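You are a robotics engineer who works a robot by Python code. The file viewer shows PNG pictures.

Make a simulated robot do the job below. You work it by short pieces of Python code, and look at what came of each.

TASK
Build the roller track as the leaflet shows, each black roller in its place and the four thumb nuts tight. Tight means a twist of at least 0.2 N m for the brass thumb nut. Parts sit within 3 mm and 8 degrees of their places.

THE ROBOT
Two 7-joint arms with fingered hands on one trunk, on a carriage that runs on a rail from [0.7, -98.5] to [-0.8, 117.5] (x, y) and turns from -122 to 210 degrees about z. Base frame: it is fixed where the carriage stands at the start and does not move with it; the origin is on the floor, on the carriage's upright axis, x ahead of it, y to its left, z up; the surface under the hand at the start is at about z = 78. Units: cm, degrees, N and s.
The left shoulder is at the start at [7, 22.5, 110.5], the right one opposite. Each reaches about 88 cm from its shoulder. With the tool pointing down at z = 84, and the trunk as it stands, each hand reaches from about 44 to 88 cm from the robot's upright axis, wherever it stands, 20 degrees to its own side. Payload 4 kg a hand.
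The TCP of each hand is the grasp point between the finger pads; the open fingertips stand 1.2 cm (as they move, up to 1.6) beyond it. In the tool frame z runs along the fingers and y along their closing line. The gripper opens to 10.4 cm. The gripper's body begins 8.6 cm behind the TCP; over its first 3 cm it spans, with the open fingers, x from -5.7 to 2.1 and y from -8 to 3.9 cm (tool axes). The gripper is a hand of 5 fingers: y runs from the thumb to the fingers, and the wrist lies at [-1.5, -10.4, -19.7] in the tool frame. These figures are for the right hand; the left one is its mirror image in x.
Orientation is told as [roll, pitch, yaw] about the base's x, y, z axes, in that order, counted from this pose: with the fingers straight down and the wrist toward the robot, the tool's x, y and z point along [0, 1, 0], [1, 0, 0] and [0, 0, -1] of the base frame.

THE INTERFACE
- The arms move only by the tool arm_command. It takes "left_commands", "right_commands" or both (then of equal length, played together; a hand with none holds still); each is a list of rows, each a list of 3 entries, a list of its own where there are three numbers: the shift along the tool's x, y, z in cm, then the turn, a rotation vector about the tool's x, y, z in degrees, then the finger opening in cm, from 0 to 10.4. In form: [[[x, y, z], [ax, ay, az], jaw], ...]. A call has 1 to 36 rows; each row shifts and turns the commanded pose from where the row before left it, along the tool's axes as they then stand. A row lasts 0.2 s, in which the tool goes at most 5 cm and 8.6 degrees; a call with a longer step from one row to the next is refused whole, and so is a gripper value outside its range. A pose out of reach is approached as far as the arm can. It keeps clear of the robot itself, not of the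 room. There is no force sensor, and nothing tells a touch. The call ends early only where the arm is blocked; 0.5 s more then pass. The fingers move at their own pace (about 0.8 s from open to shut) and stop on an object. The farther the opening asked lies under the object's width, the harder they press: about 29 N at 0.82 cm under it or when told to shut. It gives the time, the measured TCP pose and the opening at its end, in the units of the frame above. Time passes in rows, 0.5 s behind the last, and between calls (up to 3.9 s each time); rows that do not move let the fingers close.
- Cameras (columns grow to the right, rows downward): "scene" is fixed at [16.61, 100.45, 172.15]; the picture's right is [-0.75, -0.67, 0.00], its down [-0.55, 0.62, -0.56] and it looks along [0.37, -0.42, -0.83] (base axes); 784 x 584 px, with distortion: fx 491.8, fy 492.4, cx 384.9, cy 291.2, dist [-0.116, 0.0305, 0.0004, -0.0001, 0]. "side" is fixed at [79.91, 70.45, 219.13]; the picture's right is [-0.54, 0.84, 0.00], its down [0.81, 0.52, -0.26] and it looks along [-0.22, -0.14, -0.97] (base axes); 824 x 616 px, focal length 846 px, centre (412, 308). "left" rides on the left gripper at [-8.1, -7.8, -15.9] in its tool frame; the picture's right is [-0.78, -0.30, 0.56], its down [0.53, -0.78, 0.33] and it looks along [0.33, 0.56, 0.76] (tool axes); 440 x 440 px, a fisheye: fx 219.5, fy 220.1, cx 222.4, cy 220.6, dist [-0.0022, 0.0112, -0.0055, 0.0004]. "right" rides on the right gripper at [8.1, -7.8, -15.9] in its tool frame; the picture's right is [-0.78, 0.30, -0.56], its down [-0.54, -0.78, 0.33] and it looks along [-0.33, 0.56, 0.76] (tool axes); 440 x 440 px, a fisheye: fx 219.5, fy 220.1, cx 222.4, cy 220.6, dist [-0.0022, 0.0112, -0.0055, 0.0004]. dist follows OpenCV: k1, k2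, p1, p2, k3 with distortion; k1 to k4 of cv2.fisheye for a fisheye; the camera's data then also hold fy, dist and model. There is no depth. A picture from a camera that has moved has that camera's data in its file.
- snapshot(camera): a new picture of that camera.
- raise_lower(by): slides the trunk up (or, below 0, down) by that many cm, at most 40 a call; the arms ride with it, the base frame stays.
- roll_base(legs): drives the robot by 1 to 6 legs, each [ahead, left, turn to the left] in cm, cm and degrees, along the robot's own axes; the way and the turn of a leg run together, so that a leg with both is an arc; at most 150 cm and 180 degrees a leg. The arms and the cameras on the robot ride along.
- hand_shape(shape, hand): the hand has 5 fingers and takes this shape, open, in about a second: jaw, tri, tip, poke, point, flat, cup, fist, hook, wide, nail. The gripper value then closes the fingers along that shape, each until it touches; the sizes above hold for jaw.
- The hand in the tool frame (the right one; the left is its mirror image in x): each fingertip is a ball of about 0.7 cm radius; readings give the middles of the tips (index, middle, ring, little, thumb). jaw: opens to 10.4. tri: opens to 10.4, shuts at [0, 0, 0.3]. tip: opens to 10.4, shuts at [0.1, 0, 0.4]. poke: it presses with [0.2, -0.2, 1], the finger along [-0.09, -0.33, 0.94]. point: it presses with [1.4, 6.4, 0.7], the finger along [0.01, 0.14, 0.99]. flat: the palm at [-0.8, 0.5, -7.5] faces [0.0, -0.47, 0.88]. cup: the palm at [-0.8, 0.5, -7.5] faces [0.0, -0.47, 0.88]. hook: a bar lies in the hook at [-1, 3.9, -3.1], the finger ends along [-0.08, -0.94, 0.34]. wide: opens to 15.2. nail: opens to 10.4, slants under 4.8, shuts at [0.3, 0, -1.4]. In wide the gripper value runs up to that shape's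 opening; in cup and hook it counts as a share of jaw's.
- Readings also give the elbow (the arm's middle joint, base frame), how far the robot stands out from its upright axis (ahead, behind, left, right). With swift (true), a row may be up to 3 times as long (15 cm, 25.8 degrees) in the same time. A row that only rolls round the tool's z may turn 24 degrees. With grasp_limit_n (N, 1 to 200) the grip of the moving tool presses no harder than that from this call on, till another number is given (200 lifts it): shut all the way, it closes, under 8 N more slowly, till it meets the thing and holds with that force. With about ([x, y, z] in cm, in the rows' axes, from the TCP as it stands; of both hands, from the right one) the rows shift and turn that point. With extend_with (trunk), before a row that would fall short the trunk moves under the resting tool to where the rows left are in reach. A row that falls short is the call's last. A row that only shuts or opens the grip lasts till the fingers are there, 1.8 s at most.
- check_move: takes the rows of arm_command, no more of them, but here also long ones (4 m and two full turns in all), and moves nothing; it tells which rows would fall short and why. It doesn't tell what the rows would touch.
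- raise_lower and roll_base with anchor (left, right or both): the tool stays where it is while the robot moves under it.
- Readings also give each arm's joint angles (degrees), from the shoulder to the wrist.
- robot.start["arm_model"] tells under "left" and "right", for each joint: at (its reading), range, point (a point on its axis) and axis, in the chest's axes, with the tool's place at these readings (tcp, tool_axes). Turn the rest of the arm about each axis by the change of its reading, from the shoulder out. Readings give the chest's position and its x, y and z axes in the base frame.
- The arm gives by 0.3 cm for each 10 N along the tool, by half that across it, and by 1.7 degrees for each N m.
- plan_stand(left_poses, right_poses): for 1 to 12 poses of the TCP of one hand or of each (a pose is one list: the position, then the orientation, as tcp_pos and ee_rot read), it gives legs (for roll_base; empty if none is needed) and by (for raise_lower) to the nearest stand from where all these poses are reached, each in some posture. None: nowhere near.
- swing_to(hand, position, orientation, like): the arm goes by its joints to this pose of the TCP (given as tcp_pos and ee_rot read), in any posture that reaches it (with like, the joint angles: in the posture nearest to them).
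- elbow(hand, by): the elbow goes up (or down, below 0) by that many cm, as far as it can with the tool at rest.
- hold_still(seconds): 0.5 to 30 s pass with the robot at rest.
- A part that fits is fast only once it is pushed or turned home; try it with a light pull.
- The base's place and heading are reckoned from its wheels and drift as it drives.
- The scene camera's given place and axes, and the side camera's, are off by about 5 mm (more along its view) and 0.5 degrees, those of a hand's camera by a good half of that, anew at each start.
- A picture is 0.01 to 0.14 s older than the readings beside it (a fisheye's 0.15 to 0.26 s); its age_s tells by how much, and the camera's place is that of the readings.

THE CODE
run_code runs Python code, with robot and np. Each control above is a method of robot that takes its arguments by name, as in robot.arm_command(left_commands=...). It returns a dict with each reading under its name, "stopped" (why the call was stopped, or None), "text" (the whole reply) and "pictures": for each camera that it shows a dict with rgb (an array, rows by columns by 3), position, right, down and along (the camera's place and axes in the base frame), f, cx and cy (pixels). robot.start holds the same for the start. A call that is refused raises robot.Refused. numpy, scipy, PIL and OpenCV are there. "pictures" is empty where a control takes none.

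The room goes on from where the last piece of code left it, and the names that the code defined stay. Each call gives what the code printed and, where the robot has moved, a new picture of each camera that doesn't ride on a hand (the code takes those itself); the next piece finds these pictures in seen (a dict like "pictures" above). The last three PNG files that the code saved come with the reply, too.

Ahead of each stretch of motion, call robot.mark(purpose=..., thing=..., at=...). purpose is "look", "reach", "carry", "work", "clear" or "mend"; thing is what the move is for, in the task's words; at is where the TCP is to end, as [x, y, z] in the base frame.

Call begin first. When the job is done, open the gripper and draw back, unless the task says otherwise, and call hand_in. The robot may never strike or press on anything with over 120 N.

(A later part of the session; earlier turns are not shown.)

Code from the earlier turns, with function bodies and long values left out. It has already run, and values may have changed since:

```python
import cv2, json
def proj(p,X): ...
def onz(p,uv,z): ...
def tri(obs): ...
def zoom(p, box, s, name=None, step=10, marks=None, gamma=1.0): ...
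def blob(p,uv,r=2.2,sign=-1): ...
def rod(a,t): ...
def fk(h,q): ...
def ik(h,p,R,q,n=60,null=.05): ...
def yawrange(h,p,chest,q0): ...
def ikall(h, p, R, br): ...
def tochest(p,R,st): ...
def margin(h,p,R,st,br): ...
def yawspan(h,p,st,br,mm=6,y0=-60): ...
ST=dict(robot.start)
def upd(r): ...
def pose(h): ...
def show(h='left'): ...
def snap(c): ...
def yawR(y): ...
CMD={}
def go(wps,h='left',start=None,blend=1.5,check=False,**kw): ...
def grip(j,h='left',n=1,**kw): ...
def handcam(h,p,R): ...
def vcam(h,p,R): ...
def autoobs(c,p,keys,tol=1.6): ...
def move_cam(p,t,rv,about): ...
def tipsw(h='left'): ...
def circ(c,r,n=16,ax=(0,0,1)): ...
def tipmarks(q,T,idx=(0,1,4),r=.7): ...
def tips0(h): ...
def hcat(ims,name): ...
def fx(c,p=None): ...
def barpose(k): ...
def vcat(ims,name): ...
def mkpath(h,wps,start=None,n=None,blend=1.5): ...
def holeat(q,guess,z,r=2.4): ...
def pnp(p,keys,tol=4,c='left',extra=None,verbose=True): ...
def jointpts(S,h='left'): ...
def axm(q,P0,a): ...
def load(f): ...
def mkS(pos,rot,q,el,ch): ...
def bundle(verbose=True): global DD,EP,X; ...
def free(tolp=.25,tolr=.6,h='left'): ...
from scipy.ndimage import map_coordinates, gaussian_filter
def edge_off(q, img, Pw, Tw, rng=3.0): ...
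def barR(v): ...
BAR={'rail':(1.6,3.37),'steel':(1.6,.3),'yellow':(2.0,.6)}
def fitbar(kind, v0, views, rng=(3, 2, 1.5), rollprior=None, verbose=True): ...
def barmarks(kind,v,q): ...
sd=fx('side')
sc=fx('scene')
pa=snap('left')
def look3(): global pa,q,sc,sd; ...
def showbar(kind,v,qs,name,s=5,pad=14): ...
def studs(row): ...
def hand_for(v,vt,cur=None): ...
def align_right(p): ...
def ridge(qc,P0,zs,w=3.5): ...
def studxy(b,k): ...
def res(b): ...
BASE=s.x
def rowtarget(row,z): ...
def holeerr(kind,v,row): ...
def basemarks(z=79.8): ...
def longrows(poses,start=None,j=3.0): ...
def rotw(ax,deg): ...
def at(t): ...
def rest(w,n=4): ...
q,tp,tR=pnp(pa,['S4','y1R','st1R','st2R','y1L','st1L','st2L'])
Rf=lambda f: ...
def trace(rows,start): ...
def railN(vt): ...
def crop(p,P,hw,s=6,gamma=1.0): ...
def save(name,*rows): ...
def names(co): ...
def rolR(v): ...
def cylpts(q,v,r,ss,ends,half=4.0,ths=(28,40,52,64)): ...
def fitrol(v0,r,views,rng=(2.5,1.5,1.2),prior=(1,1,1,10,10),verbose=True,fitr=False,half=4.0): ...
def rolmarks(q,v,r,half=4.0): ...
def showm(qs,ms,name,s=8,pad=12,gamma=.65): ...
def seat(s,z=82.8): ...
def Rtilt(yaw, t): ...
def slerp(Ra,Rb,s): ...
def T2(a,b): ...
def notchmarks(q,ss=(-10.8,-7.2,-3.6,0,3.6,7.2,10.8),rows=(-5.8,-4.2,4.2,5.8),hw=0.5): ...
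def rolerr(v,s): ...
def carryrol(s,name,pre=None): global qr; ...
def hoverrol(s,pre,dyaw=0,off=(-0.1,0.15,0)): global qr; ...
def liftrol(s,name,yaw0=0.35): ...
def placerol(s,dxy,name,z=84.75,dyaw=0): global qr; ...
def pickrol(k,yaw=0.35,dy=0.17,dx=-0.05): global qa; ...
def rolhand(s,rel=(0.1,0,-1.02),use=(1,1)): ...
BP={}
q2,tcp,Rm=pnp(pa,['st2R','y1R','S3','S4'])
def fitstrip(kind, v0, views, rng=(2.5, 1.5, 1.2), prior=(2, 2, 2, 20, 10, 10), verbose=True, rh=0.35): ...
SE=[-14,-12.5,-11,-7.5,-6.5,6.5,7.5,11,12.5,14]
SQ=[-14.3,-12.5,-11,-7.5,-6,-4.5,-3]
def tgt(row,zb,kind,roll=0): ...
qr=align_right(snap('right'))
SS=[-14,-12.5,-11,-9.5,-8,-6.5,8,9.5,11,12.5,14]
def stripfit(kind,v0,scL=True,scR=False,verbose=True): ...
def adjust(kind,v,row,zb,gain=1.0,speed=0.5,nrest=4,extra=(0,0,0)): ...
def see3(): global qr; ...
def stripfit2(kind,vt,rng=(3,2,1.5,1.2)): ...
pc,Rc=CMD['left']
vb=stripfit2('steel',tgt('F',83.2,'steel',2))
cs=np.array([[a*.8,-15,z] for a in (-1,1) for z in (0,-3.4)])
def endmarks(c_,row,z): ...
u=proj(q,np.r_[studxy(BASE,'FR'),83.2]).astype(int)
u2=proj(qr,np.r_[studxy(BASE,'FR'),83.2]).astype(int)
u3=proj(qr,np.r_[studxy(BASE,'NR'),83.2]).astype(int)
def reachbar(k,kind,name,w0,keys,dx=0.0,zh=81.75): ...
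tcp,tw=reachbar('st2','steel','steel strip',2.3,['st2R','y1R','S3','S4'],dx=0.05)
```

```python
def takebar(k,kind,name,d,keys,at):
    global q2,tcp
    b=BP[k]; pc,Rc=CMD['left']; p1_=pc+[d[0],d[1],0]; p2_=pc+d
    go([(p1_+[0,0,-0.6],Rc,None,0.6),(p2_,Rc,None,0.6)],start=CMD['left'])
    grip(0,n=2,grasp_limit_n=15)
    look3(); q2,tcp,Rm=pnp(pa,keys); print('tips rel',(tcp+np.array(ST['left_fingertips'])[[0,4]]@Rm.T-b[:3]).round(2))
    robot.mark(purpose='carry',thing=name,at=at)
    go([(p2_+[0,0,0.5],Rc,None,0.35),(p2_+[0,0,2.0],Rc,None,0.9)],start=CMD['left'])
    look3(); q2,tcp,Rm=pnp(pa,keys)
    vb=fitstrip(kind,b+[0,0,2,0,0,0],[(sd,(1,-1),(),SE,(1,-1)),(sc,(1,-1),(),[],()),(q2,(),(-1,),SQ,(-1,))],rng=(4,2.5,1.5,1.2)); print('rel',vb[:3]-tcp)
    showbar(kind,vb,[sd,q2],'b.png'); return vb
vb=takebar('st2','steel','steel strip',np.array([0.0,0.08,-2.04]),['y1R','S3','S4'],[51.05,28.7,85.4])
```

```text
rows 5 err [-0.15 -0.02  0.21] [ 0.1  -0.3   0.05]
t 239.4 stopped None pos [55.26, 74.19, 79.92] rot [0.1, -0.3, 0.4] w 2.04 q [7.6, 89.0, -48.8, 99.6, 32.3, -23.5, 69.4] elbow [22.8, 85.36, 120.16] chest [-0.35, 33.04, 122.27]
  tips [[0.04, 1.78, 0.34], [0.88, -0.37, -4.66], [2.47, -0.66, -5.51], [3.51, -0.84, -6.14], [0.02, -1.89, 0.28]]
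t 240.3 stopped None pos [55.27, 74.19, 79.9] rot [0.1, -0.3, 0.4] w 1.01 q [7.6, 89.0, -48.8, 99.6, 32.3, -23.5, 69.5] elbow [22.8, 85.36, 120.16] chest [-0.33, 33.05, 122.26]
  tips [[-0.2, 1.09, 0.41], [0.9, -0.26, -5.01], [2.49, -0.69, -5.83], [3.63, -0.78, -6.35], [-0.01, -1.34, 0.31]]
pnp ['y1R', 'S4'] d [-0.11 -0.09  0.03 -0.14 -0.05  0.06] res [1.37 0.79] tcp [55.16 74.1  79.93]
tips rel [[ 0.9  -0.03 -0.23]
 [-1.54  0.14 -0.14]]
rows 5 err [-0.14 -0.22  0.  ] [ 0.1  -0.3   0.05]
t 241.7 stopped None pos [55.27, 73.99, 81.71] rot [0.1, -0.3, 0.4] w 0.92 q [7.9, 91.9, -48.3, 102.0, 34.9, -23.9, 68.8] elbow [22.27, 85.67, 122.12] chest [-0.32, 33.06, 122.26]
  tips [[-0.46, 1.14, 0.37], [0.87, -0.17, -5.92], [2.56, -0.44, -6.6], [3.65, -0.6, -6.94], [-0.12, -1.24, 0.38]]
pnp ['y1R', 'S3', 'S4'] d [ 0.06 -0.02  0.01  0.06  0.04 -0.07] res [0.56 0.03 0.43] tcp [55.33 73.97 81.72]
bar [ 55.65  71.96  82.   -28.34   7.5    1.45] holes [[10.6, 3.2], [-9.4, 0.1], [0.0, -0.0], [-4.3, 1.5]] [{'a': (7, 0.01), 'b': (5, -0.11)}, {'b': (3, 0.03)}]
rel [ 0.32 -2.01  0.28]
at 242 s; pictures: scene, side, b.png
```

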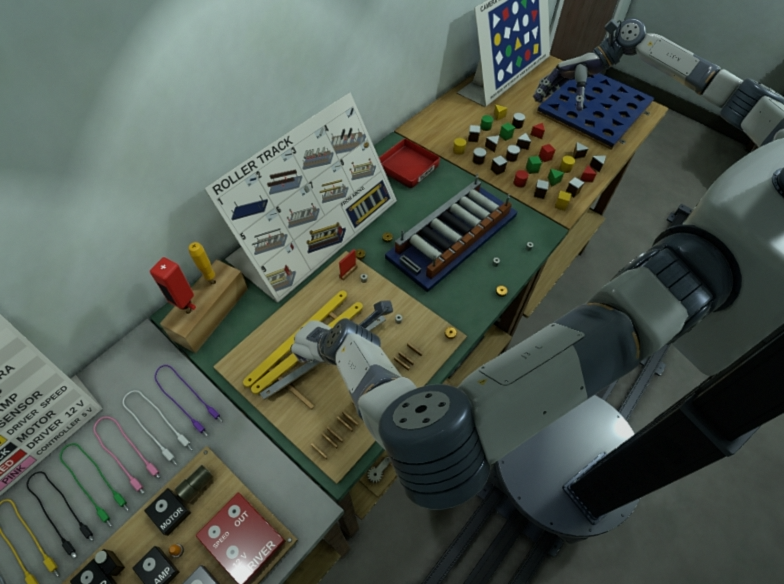

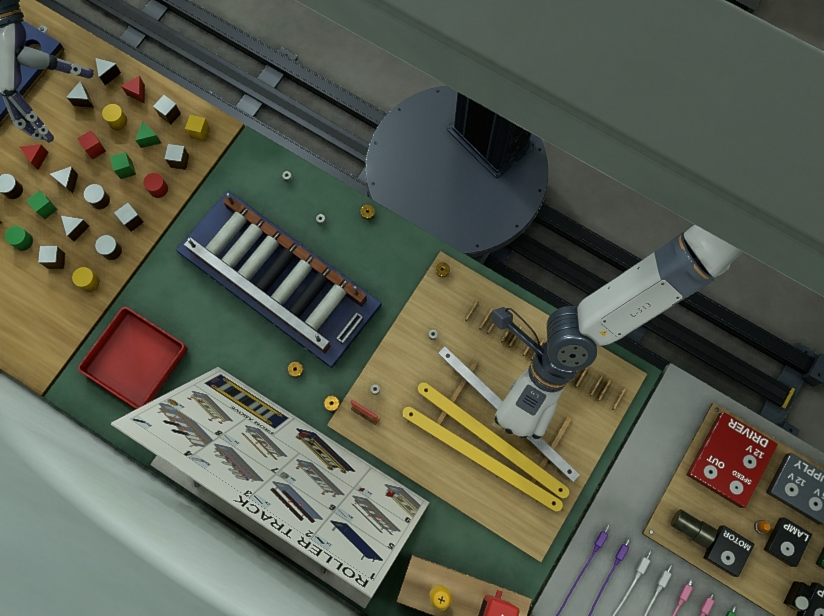

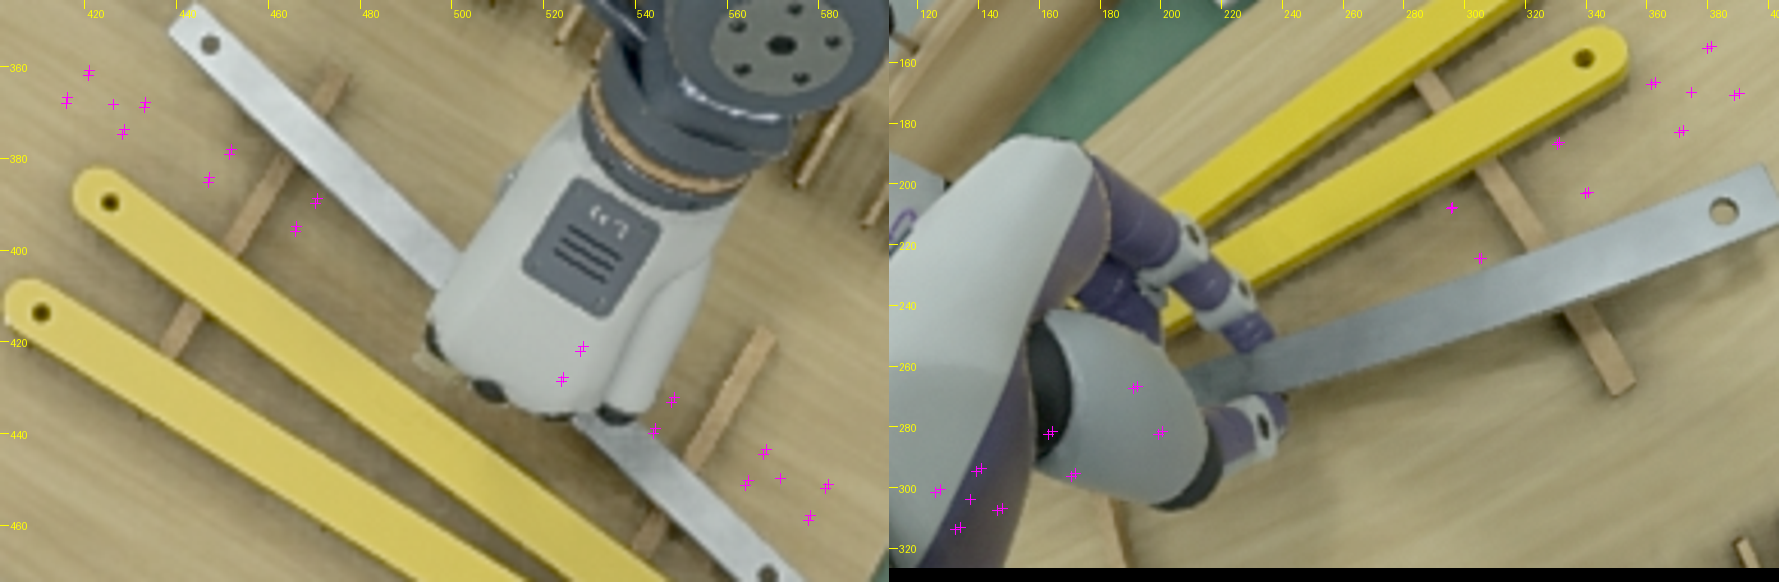

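```python
def barfrom(kind,uL_sd,uR_sd,uL_sc,uR_sc):
    A=tri([(sd,blob(sd,uL_sd,2.8)),(sc,blob(sc,uL_sc,2.3))])[0]; B=tri([(sd,blob(sd,uR_sd,2.8)),(sc,blob(sc,uR_sc,2.3))])[0]; d=A-B
    return np.r_[(A+B)/2,0,np.degrees(np.arcsin(d[2]/np.linalg.norm(d))),np.degrees(np.arctan2(-d[0],d[1]))],np.linalg.norm(d)
A=onz(sd,blob(sd,(569,471),3),81.8); B=onz(sd,blob(sd,(447.5,355.3),3),81.8); d=A-B; print(A,B,np.linalg.norm(d))
v0=np.r_[(A+B)/2,0,0,np.degrees(np.arctan2(-d[0],d[1]))]
vb=fitstrip('steel',v0,[(sd,(1,-1),(),SE,(1,-1)),(q2,(),(-1,),SQ,(-1,))],rng=(5,3,2,1.5,1.2),prior=(2,2,1,5,5,10)); print('rel',vb[:3]-tcp)
pc,Rc=CMD['left']
w=(pc+[0.3,-3,4.5],Rc,None,2)
go([w]+rest(w,3),start=CMD['left'],grasp_limit_n=10)
look3()
A=onz(sd,blob(sd,proj(sd,vb[:3]+barR(vb)@[0,13.5,0]+[.3,-3,4.5]),3),86.3); print(A)
zoom(q,(140,120,440,340),4,'b.png',step=20,gamma=.7)
```

```text
[58.14 86.91 81.8 ] [52.55 60.51 81.8 ] 26.98721064890498
bar [ 55.33  73.61  81.81  10.49   2.94 -12.53] holes [[-0.3, -0.2], [0.0, -0.0]] [{'a': (10, -0.05), 'b': (10, 0.01), 'end': (6, 0.03)}, {'a': (7, 0.07), 'b': (7, 0.04), 'rim': (6, 0.15)}]
rel [-0.01 -0.36  0.09]
rows 6 err [ 0.02 -0.06  0.02] [ 0.2  -0.3   0.05]
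t 243.0 stopped None pos [55.73, 71.15, 86.23] rot [0.2, -0.3, 0.4] w 0.92 q [10.2, 95.1, -44.8, 109.2, 40.4, -30.7, 66.7] elbow [21.94, 85.36, 124.32] chest [-0.31, 33.05, 122.26]
  tips [[-0.15, 1.21, 0.39], [0.87, -0.17, -5.92], [2.56, -0.44, -6.6], [3.65, -0.6, -6.94], [-0.29, -1.29, 0.36]]
[58.8  82.92 86.3 ]
at 243 s; pictures: scene, side, b.png
```

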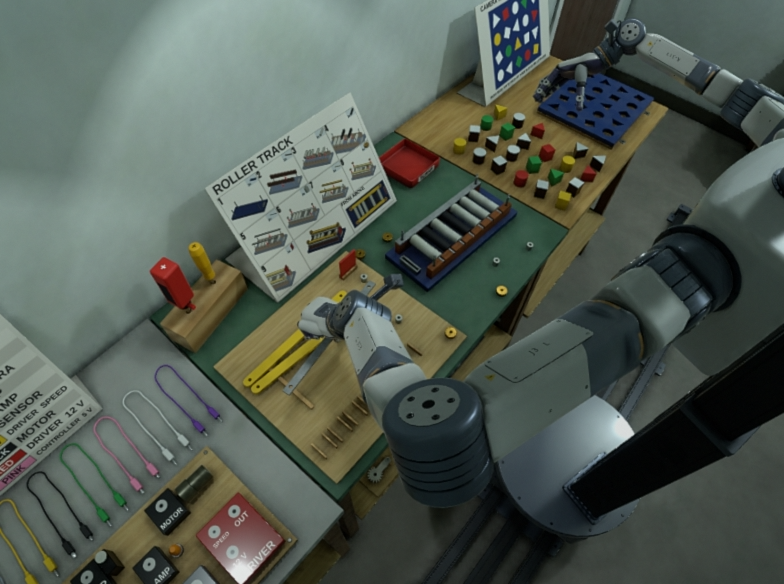

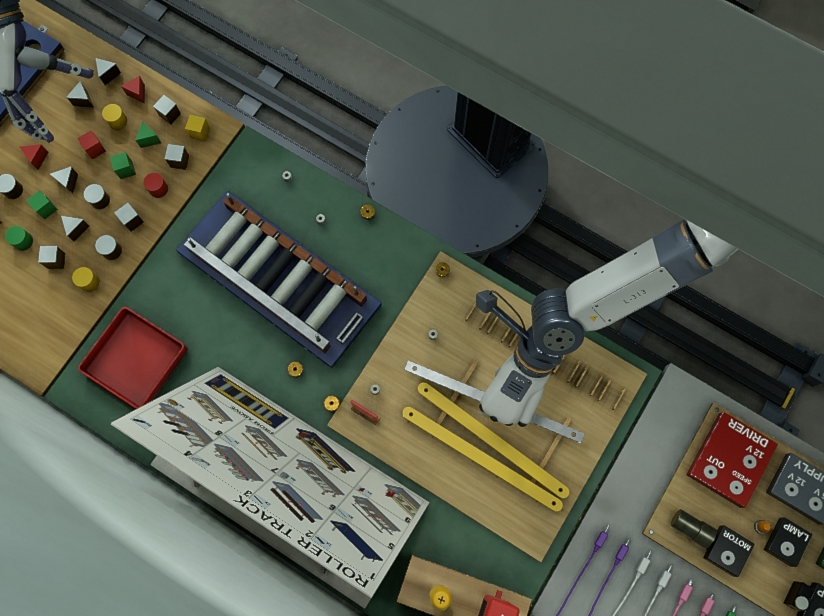

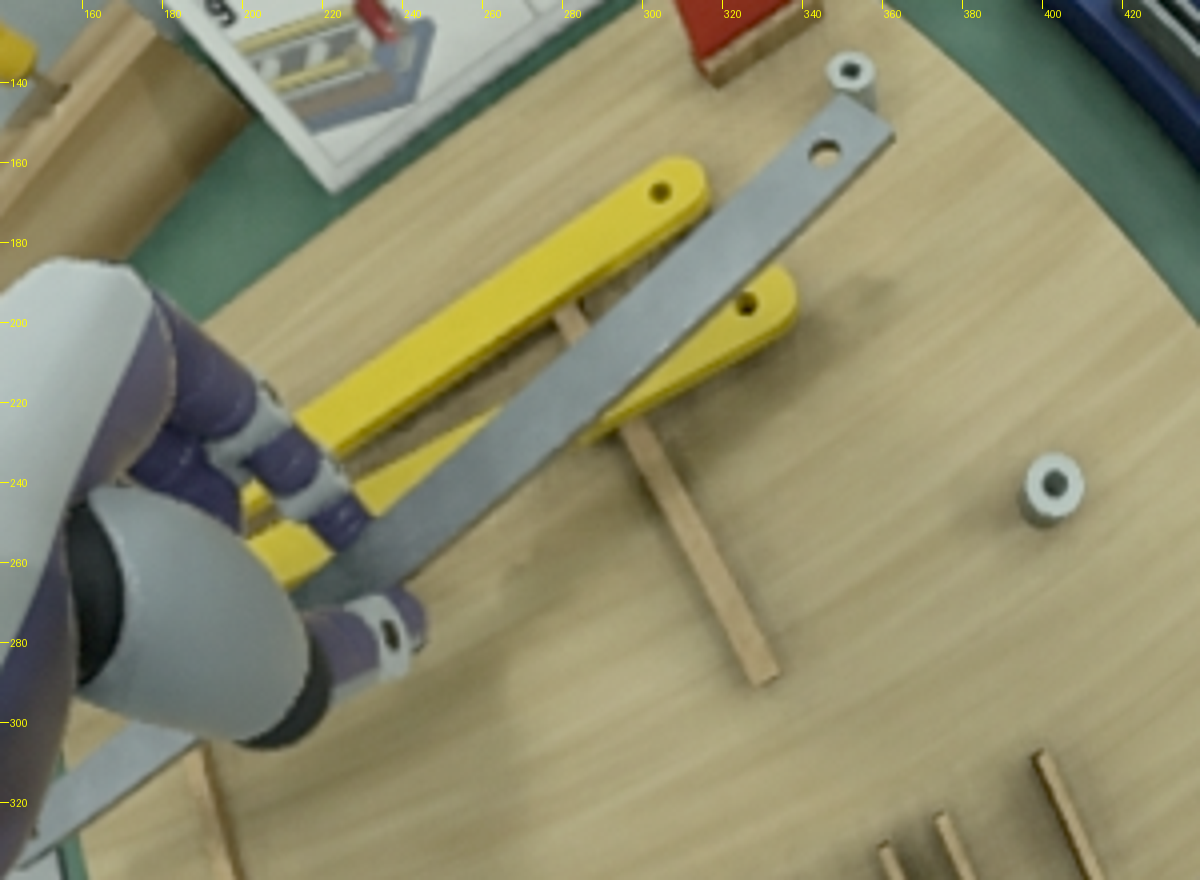

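```python
def quickyaw(c_,zc,pc):
    # yaw of the held strip from the side picture: brightest line through the hand
    best=[]
    g=c_['rgb'].astype(np.float32); m=g[...,2]-0.8*g[...,0]
    for a in np.arange(-25,25,.1):
        s_=np.r_[np.arange(-12.5,-6,.5),np.arange(8,12.5,.5)]; P=pc+np.c_[-np.sin(np.radians(a))*s_,np.cos(np.radians(a))*s_,0*s_]; u=proj(c_,P)
        best.append(map_coordinates(cv2.GaussianBlur(m,(0,0),2.0) if a==-25 else mb,[u[:,1],u[:,0]],order=1).mean()) if False else None
        if a==-25: mb=cv2.GaussianBlur(m,(0,0),2.0)
        best.append(map_coordinates(mb,[u[:,1],u[:,0]],order=1).mean())
    return np.arange(-25,25,.1)[int(np.argmax(best))]
ims=[]
print(quickyaw(sd,0,pose('left')[0])); ims.append(crop(q,pose('left')[0]+[0,-7,0],110,2))
for i in range(2):
    upd(robot.hold_still(seconds=0.6)); look3(); show(); print(quickyaw(sd,0,pose('left')[0])); ims.append(crop(q,pose('left')[0]+[0,-7,0],110,2))
save('b.png',ims)
```

```text
9.800000000000495
t 243.6 stopped None pos [55.74, 71.17, 86.21] rot [0.1, -0.3, 0.4] w 0.9 q [10.1, 95.1, -44.8, 109.1, 40.4, -30.6, 66.6] elbow [21.94, 85.36, 124.32] chest [-0.31, 33.06, 122.26]
  tips [[-0.15, 1.21, 0.39], [0.87, -0.17, -5.92], [2.56, -0.44, -6.6], [3.65, -0.6, -6.94], [-0.21, -1.34, 0.25]]
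6.0000000000004405
t 244.2 stopped None pos [55.74, 71.17, 86.2] rot [0.1, -0.3, 0.4] w 0.97 q [10.1, 95.0, -44.8, 109.1, 40.4, -30.6, 66.6] elbow [21.94, 85.36, 124.32] chest [-0.31, 33.06, 122.26]
  tips [[-0.15, 1.21, 0.39], [0.87, -0.17, -5.92], [2.56, -0.44, -6.6], [3.65, -0.6, -6.94], [-0.04, -1.29, 0.26]]
3.9000000000004107
at 244 s; pictures: scene, side, b.png
```

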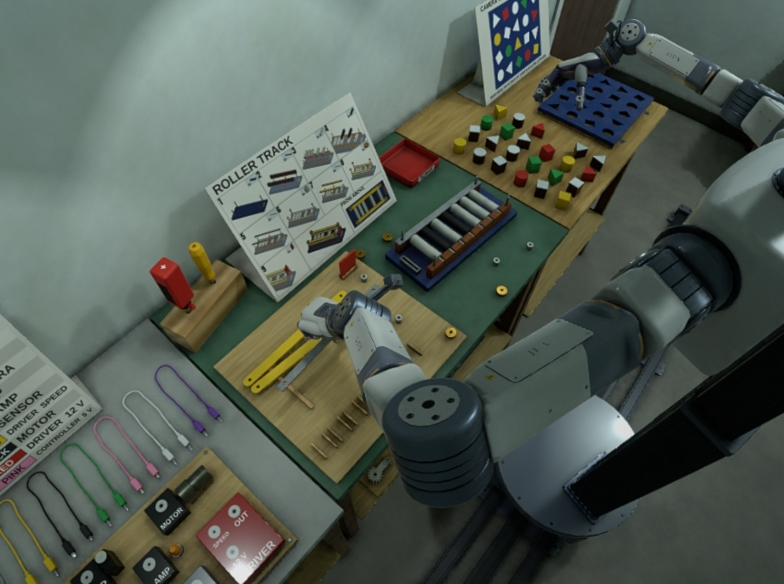

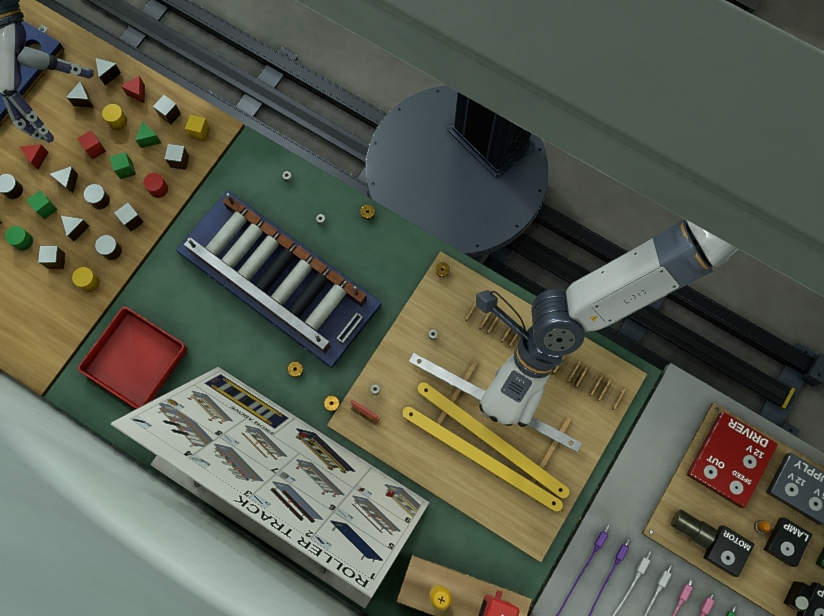

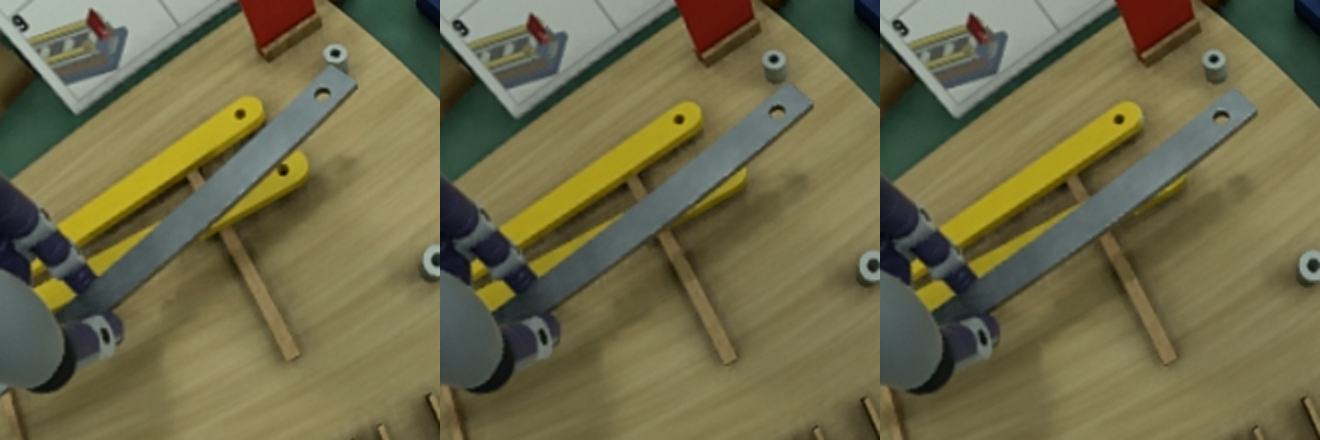

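```python
p_=pose('left')[0]
vb=fitstrip('steel',np.r_[p_+[0,-0.3,0.1],3,2,3.9],[(sd,(1,-1),(),SE,(1,-1)),(sc,(1,),(),[],())],rng=(3,2,1.5,1.2),prior=(2,2,.1,3,5,10)); print(vb[:3]-p_)
vb[5]=-0.4
vt=tgt('N',88.3,'steel',vb[3]); pc,Rc=CMD['left']
pt,Rt=hand_for(vb,vt,CMD['left']); print(pt)
w=(pt,Rt,None,1.0)
wps=[(pc+[-1,-9,3.8],Rt,None,3),(pt+[0.2,3,1.4],Rt,None,3.6),w]+rest(w,6)
go(wps,start=CMD['left'],blend=2.5)
see3()
print(quickyaw(sd,0,pose('left')[0]))
showbar('steel',vt,[sd,sc,qr],'a.png')
zoom(q,(140,120,420,340),4.5,'b.png',step=20,gamma=.7,marks=barmarks('steel',vt,q))
```

```text
bar [55.95 70.67 87.17  3.76  8.33  2.31] holes [[-0.3, -0.0], [0.0, 0.0], [-3.7, 0.0]] [{'a': (10, -0.24), 'b': (10, 0.2), 'end': (6, 0.01)}]
[ 0.21 -0.5   0.97]
[50.84 29.1  87.57]
rows 20 err [0.16 0.02 0.07] [ 0.03 -0.01  0.24]
t 248.3 stopped None pos [51.0, 29.12, 87.64] rot [-8.3, 0.1, -3.4] w 0.98 q [34.4, 31.5, -55.1, 117.9, 14.4, -89.9, 73.7] elbow [33.65, 64.17, 98.66] chest [-0.34, 33.2, 122.48]
  tips [[-0.17, 1.23, 0.37], [0.87, -0.17, -5.92], [2.56, -0.44, -6.6], [3.65, -0.6, -6.94], [-0.19, -1.42, 0.27]]
right shift [[-0.3499999940395355, -0.05999999865889549], [-0.5899999737739563, -0.05000000074505806], [-0.6700000166893005, 0.07000000029802322]]
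-6.69999999999974
at 248 s; pictures: scene, side, a.png, b.png
```

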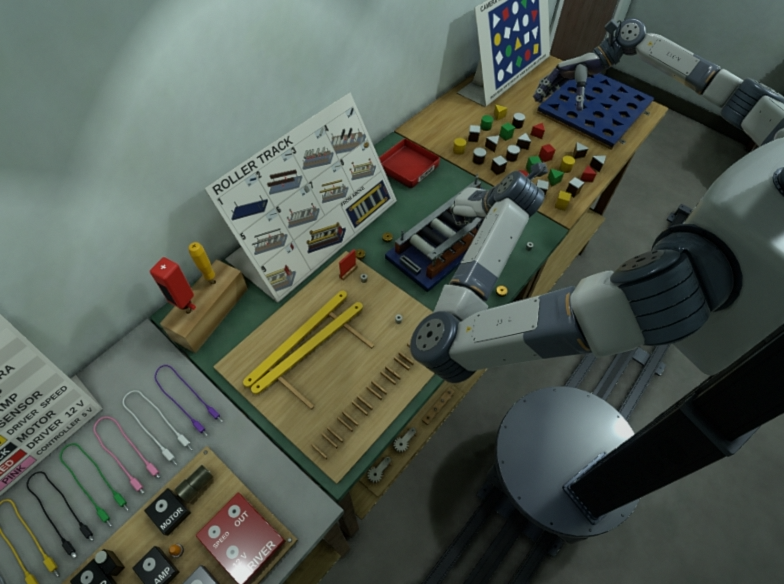

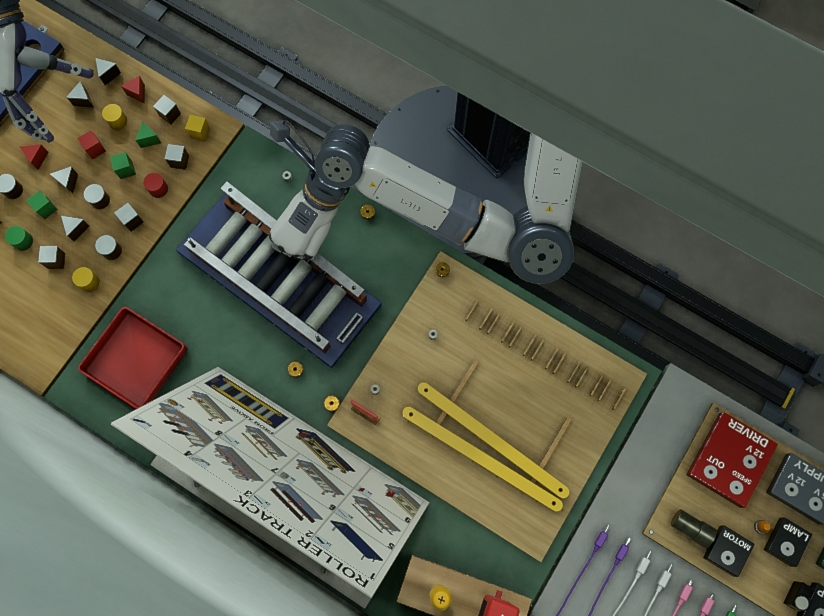

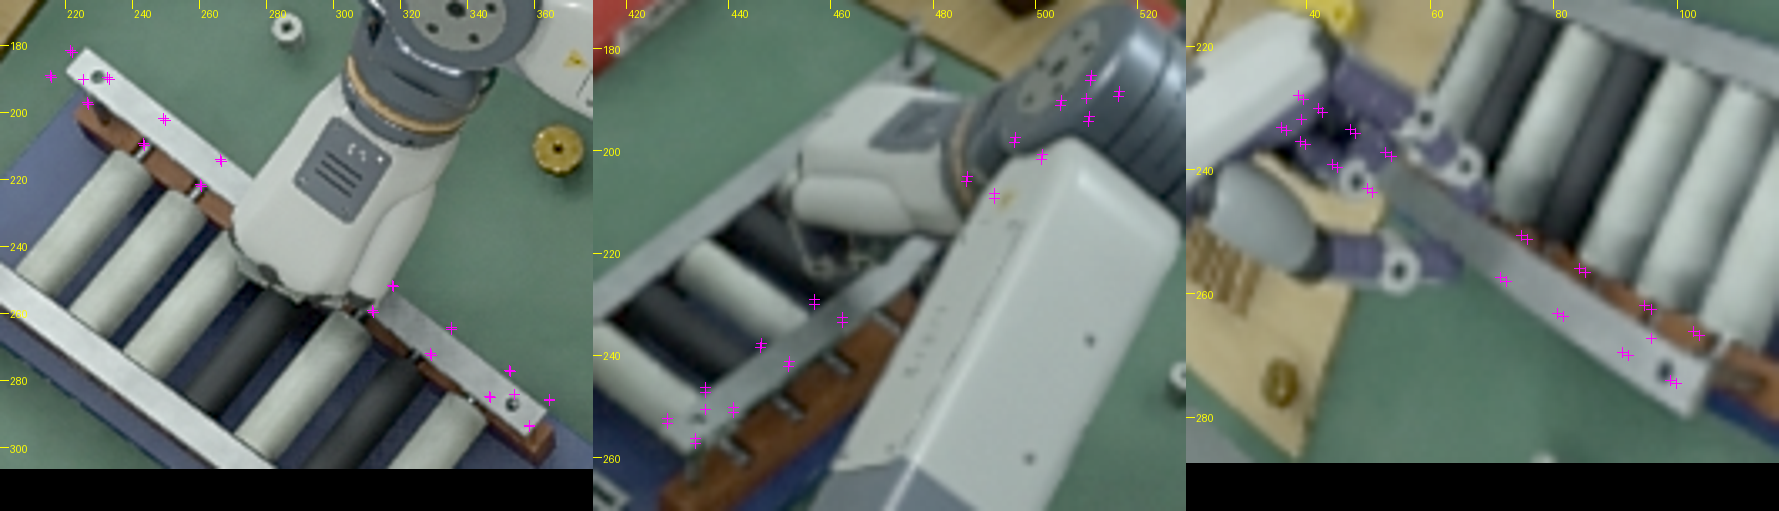

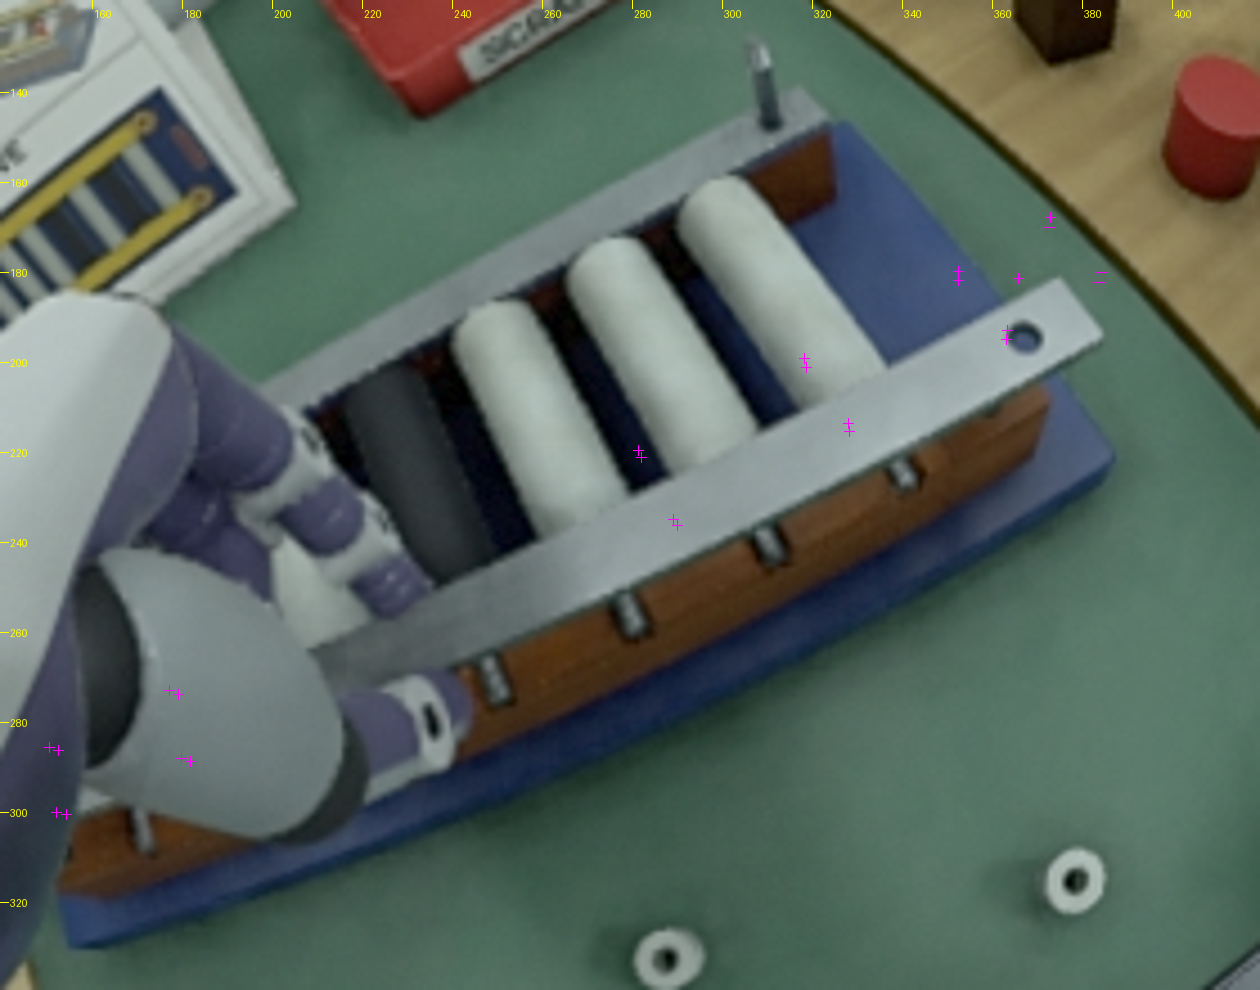

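```python
A,eA=tri([(sd,blob(sd,(353.3,287),2.8)),(sc,blob(sc,(434.5,252.3),2.3))]); B,eB=tri([(sd,blob(sd,(229.3,189.3),2.8)),(qr,blob(qr,(98,272.5),2.5)),(q,(367,194.3))]); print(A,eA,B,eB,np.linalg.norm(A-B))
d=A-B; v0=np.r_[(A+B)/2,3,np.degrees(np.arcsin(d[2]/27)),np.degrees(np.arctan2(-d[0],d[1]))]
vb=stripfit('steel',v0); print(holeerr('steel',vb,'N'), vb[:3]-pose('left')[0])
showbar('steel',vb,[sd,sc,qr],'a.png')
```

```text
[52.41 42.09 87.62] [array([-0.1, -0.2]), array([-0.2,  0.1])] [49.32 15.35 87.51] [array([0.2, 0.5]), array([-0.1, -0.5]), array([1.6, 0.3])] 26.91980748149783
bar [50.81 28.69 87.56  2.96  0.19 -6.6 ] holes [[0.0, -0.4], [0.1, -0.0], [-0.0, 0.0], [0.0, -0.0]] [{'a': (11, 0.01), 'b': (11, -0.01), 'end': (6, 0.03)}, {'a': (6, 0.14), 'b': (6, -0.03)}]
{'L': array([ 0.26, -0.04, 87.3 ]), 'R': array([-0.78,  0.06, 87.21])} [-0.19 -0.43 -0.08]
at 248 s; pictures: a.png
```

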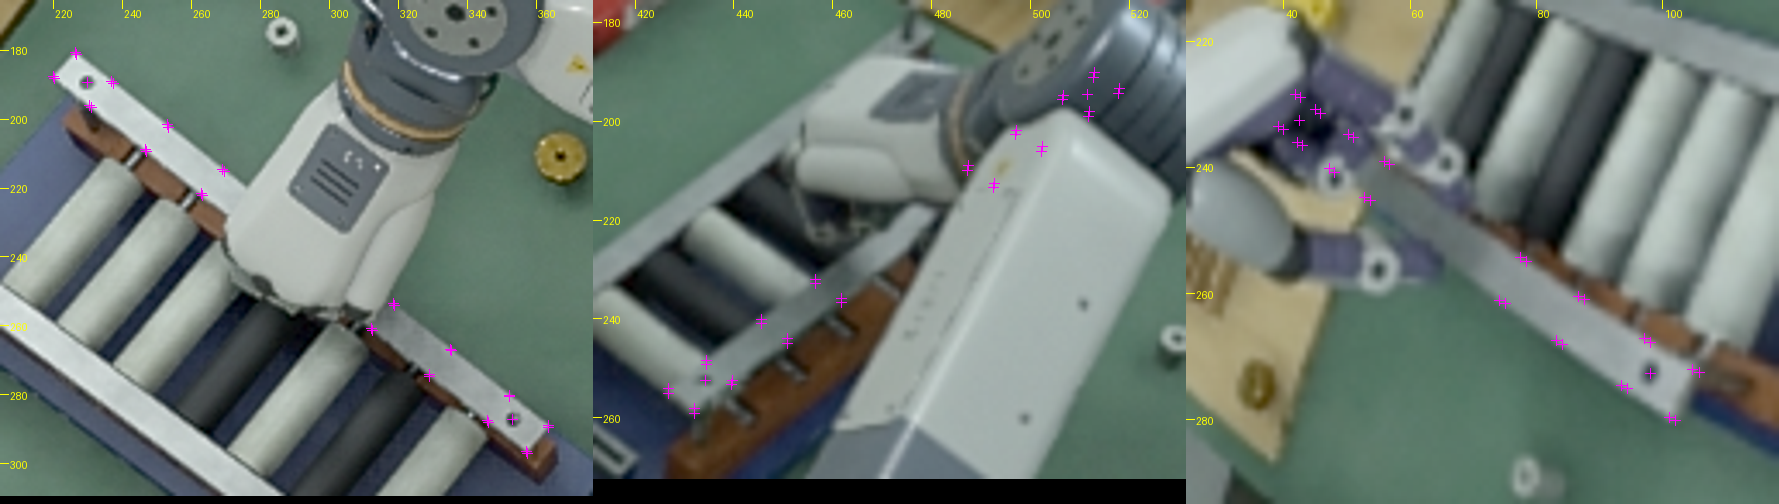

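```python
vt=tgt('N',87.3,'steel',vb[3]); pt,Rt=hand_for(vb,vt,CMD['left']); w=(pt,Rt,None,0.3,0.6)
go([w]+rest(w,4),start=CMD['left'],blend=2.5)
see3(); vb=stripfit('steel',vt); print(holeerr('steel',vb,'N'), vb[:3]-pose('left')[0])
q2=q; vq=fitstrip('steel',vb,[(sd,(),(),[],()),(q,(),(-1,),SQ,(-1,))],prior=(.02,.02,.02,3,.1,10),rng=(4,2,1.5)); print('hand picture yaw',vq[5],q['age_s'] if 'age_s' in q else None)
zoom(q,(330,150,400,220),10,'b.png',step=10,gamma=.7)
```

```text
rows 8 err [-0.04  0.01  0.02] [ 0.22 -0.02  0.02]
t 250.2 stopped None pos [51.02, 29.1, 87.63] rot [-8.3, 0.1, -1.4] w 0.99 q [34.4, 30.6, -54.9, 117.4, 13.5, -91.3, 75.0] elbow [33.81, 63.55, 98.49] chest [-0.33, 33.2, 122.48]
  tips [[-0.17, 1.23, 0.37], [0.87, -0.17, -5.92], [2.56, -0.44, -6.6], [3.65, -0.6, -6.94], [-0.19, -1.42, 0.27]]
right shift [[-0.3199999928474426, -0.03999999910593033], [-0.5600000023841858, -0.029999999329447746], [-0.6200000047683716, 0.05999999865889549]]
bar [50.77 28.67 86.25  2.42 -5.21 -4.62] holes [[2.4, 1.4], [0.1, -0.0], [-2.4, -0.0], [0.0, -0.1]] [{'a': (11, 0.03), 'b': (11, -0.02), 'end': (5, 0.2)}, {'a': (6, 0.04), 'b': (6, -0.12)}]
{'L': array([-0.24, -0.1 , 84.73]), 'R': array([-0.34,  0.02, 87.18])} [-0.25 -0.43 -1.38]
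bar [50.77 28.67 86.25  3.45 -5.19 -4.3 ] holes [] [{'a': (1, -0.82), 'b': (2, -0.31), 'end': (3, 0.51), 'rim': (12, 0.07)}]
hand picture yaw -4.299400029884999 0.2
at 250 s; pictures: scene, side, b.png
```

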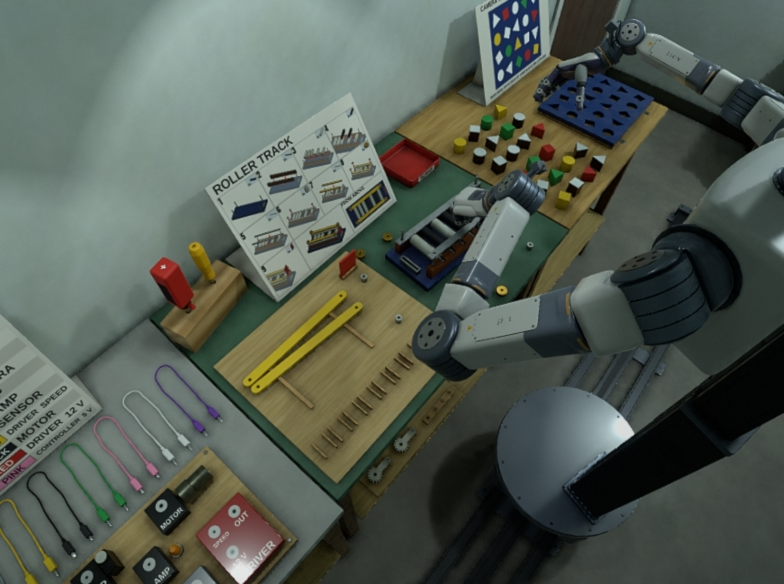

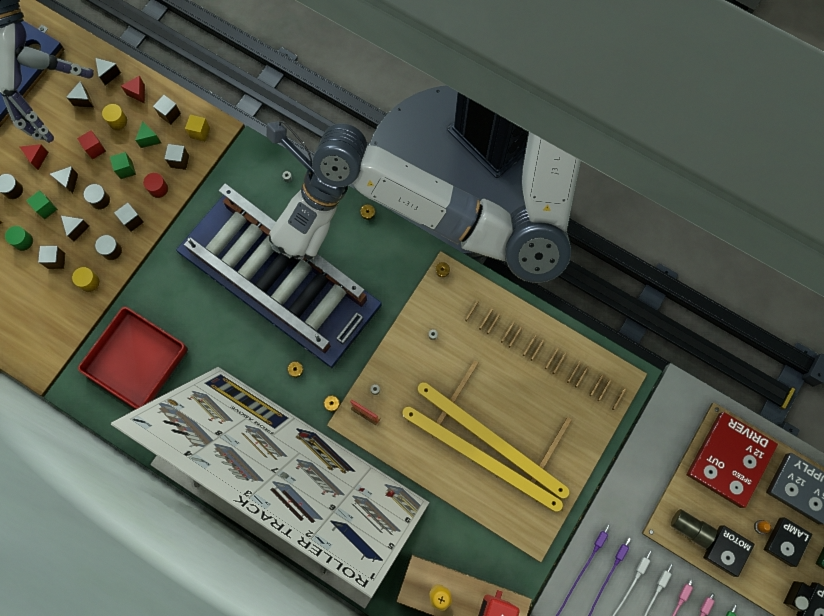

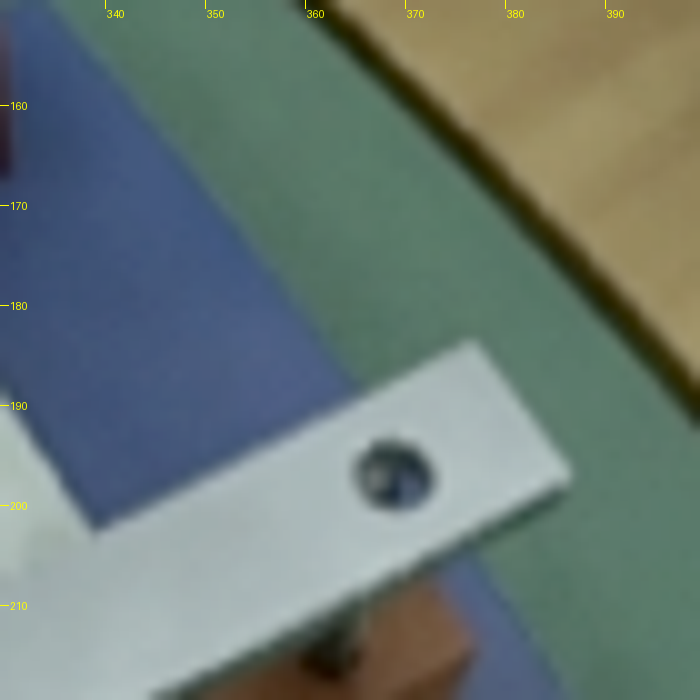

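```python
def stripfit(kind,v0,holes=True,zrel=-0.03,zs=0.1,rng=(3,2,1.5,1.2),verbose=True):
    v0=np.array(v0,float); v0[2]=pose('left')[0][2]+zrel
    h=(1,-1) if holes else ()
    return fitstrip(kind,v0,[(sd,h,(),SS,(1,-1)),(sc,(),(),[5,6.5,8,9.5,11,12.5,14],()),(qr,h[1:],(),[-14,-12.5,-11,-9,-7,-5],())],prior=(2,2,zs,3,3,10),rng=rng,verbose=verbose)
vb=stripfit('steel',vt); print(holeerr('steel',vb,'N'), vb[:3]-pose('left')[0])
vb=stripfit('steel',vb,holes=False); print(holeerr('steel',vb,'N'), vb[:3]-pose('left')[0])
NLp=np.r_[studxy(BASE,'NL'),87]; NRp=np.r_[studxy(BASE,'NR'),87]
save('b.png',[crop(sd,NLp,15,12,.8),crop(sc,NLp,15,12,.6),crop(sd,NRp,15,12,.8),crop(qr,NRp,15,12,.8)])
showbar('steel',vb,[sd,sc,qr],'a.png')
```

```text
bar [51.03 28.7  87.58  3.76  0.38 -5.72] holes [[-0.2, -0.3], [0.1, -0.1], [-0.0, -0.1]] [{'a': (11, 0.02), 'b': (11, 0.02), 'end': (6, -0.07)}, {'a': (7, -0.11), 'b': (6, 0.04)}, {'a': (6, 0.08), 'b': (6, -0.01)}]
{'L': array([ 0.28, -0.01, 87.37]), 'R': array([-0.35,  0.05, 87.19])} [ 0.01 -0.4  -0.05]
bar [51.03 28.69 87.59  4.25  0.37 -5.72] holes [] [{'a': (11, 0.01), 'b': (11, 0.0), 'end': (6, -0.0)}, {'a': (7, -0.08), 'b': (6, 0.07)}, {'a': (6, 0.08), 'b': (6, -0.02)}]
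{'L': array([ 0.28, -0.02, 87.38]), 'R': array([-0.35,  0.04, 87.21])} [ 0.01 -0.41 -0.04]
at 250 s; pictures: b.png, a.png
```

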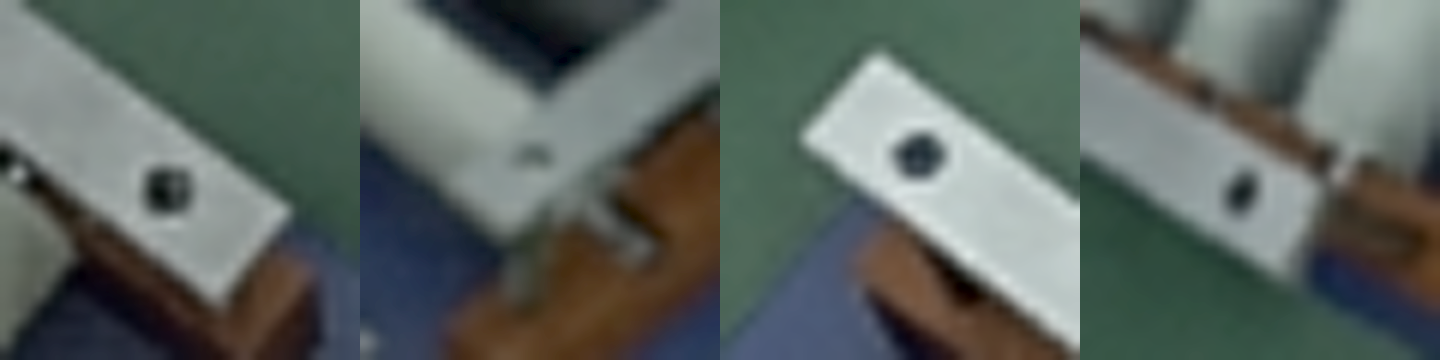

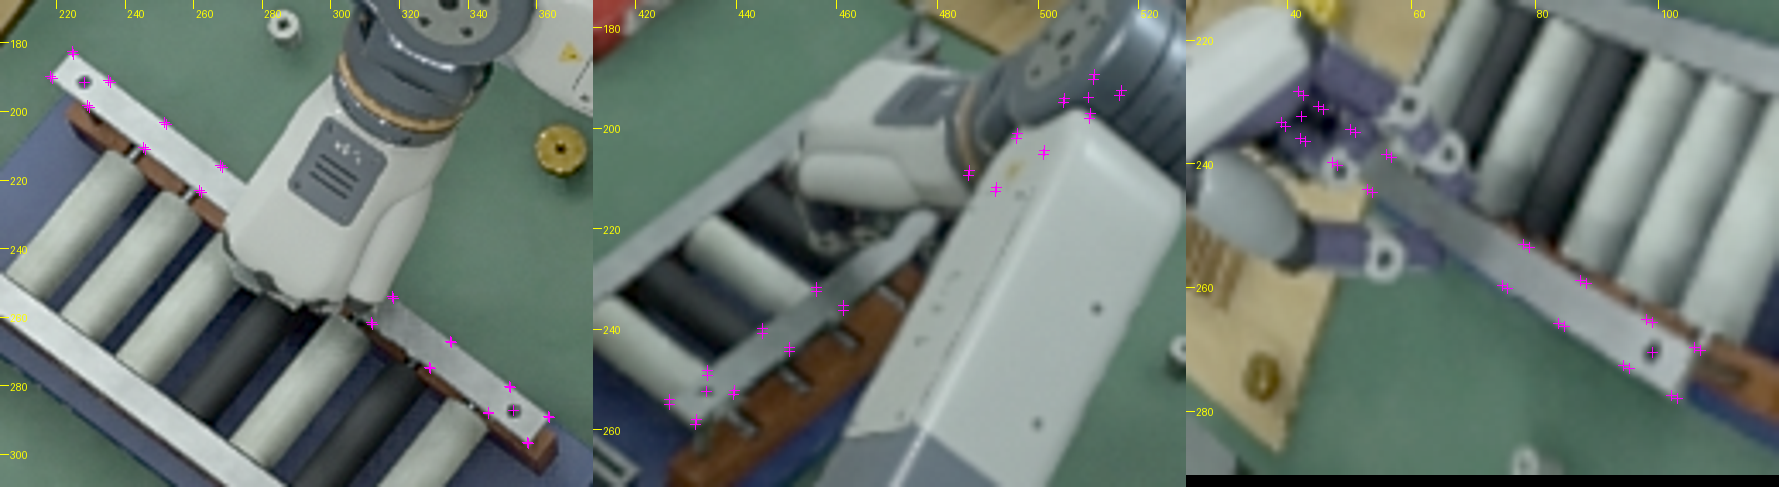

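```python
pc,Rc=CMD['left']; w=(pc+[0,0,0.35],Rc,None,0.15)
go([w]+rest(w,6),start=CMD['left'],grasp_limit_n=13)
see3(); vb=stripfit('steel',vb); print(holeerr('steel',vb,'N'), vb[:3]-pose('left')[0])
save('b.png',[crop(sd,NLp,15,12,.8),crop(sd,NRp,15,12,.8),crop(qr,NRp,15,12,.8),crop(q,NRp,30,6,.8)])
```

```text
rows 6 err [ 0.08 -0.03 -0.14] [ 0.22 -0.02  0.02]
t 251.5 stopped None pos [51.14, 29.06, 87.82] rot [-8.3, 0.1, -1.4] w 1.0 q [34.6, 30.6, -54.7, 117.6, 13.7, -91.5, 74.9] elbow [33.9, 63.66, 98.42] chest [-0.31, 33.19, 122.48]
  tips [[-0.11, 1.09, 0.33], [0.87, -0.17, -5.92], [2.56, -0.44, -6.6], [3.65, -0.6, -6.94], [-0.19, -1.42, 0.27]]
right shift [[-0.38999998569488525, -0.05000000074505806], [-0.6000000238418579, -0.009999999776482582], [-0.6700000166893005, 0.07999999821186066]]
bar [51.08 28.75 87.83  4.39 -3.31 -4.16] holes [[-0.1, -0.2], [0.1, -0.0], [0.0, -0.1]] [{'a': (11, -0.01), 'b': (11, 0.09), 'end': (6, -0.04)}, {'a': (7, -0.1), 'b': (6, -0.06)}, {'a': (6, 0.07), 'b': (4, 0.01)}]
{'L': array([-0.05,  0.03, 86.75]), 'R': array([ 0.06,  0.06, 88.31])} [-0.06 -0.31  0.01]
at 252 s; pictures: scene, side, b.png
```

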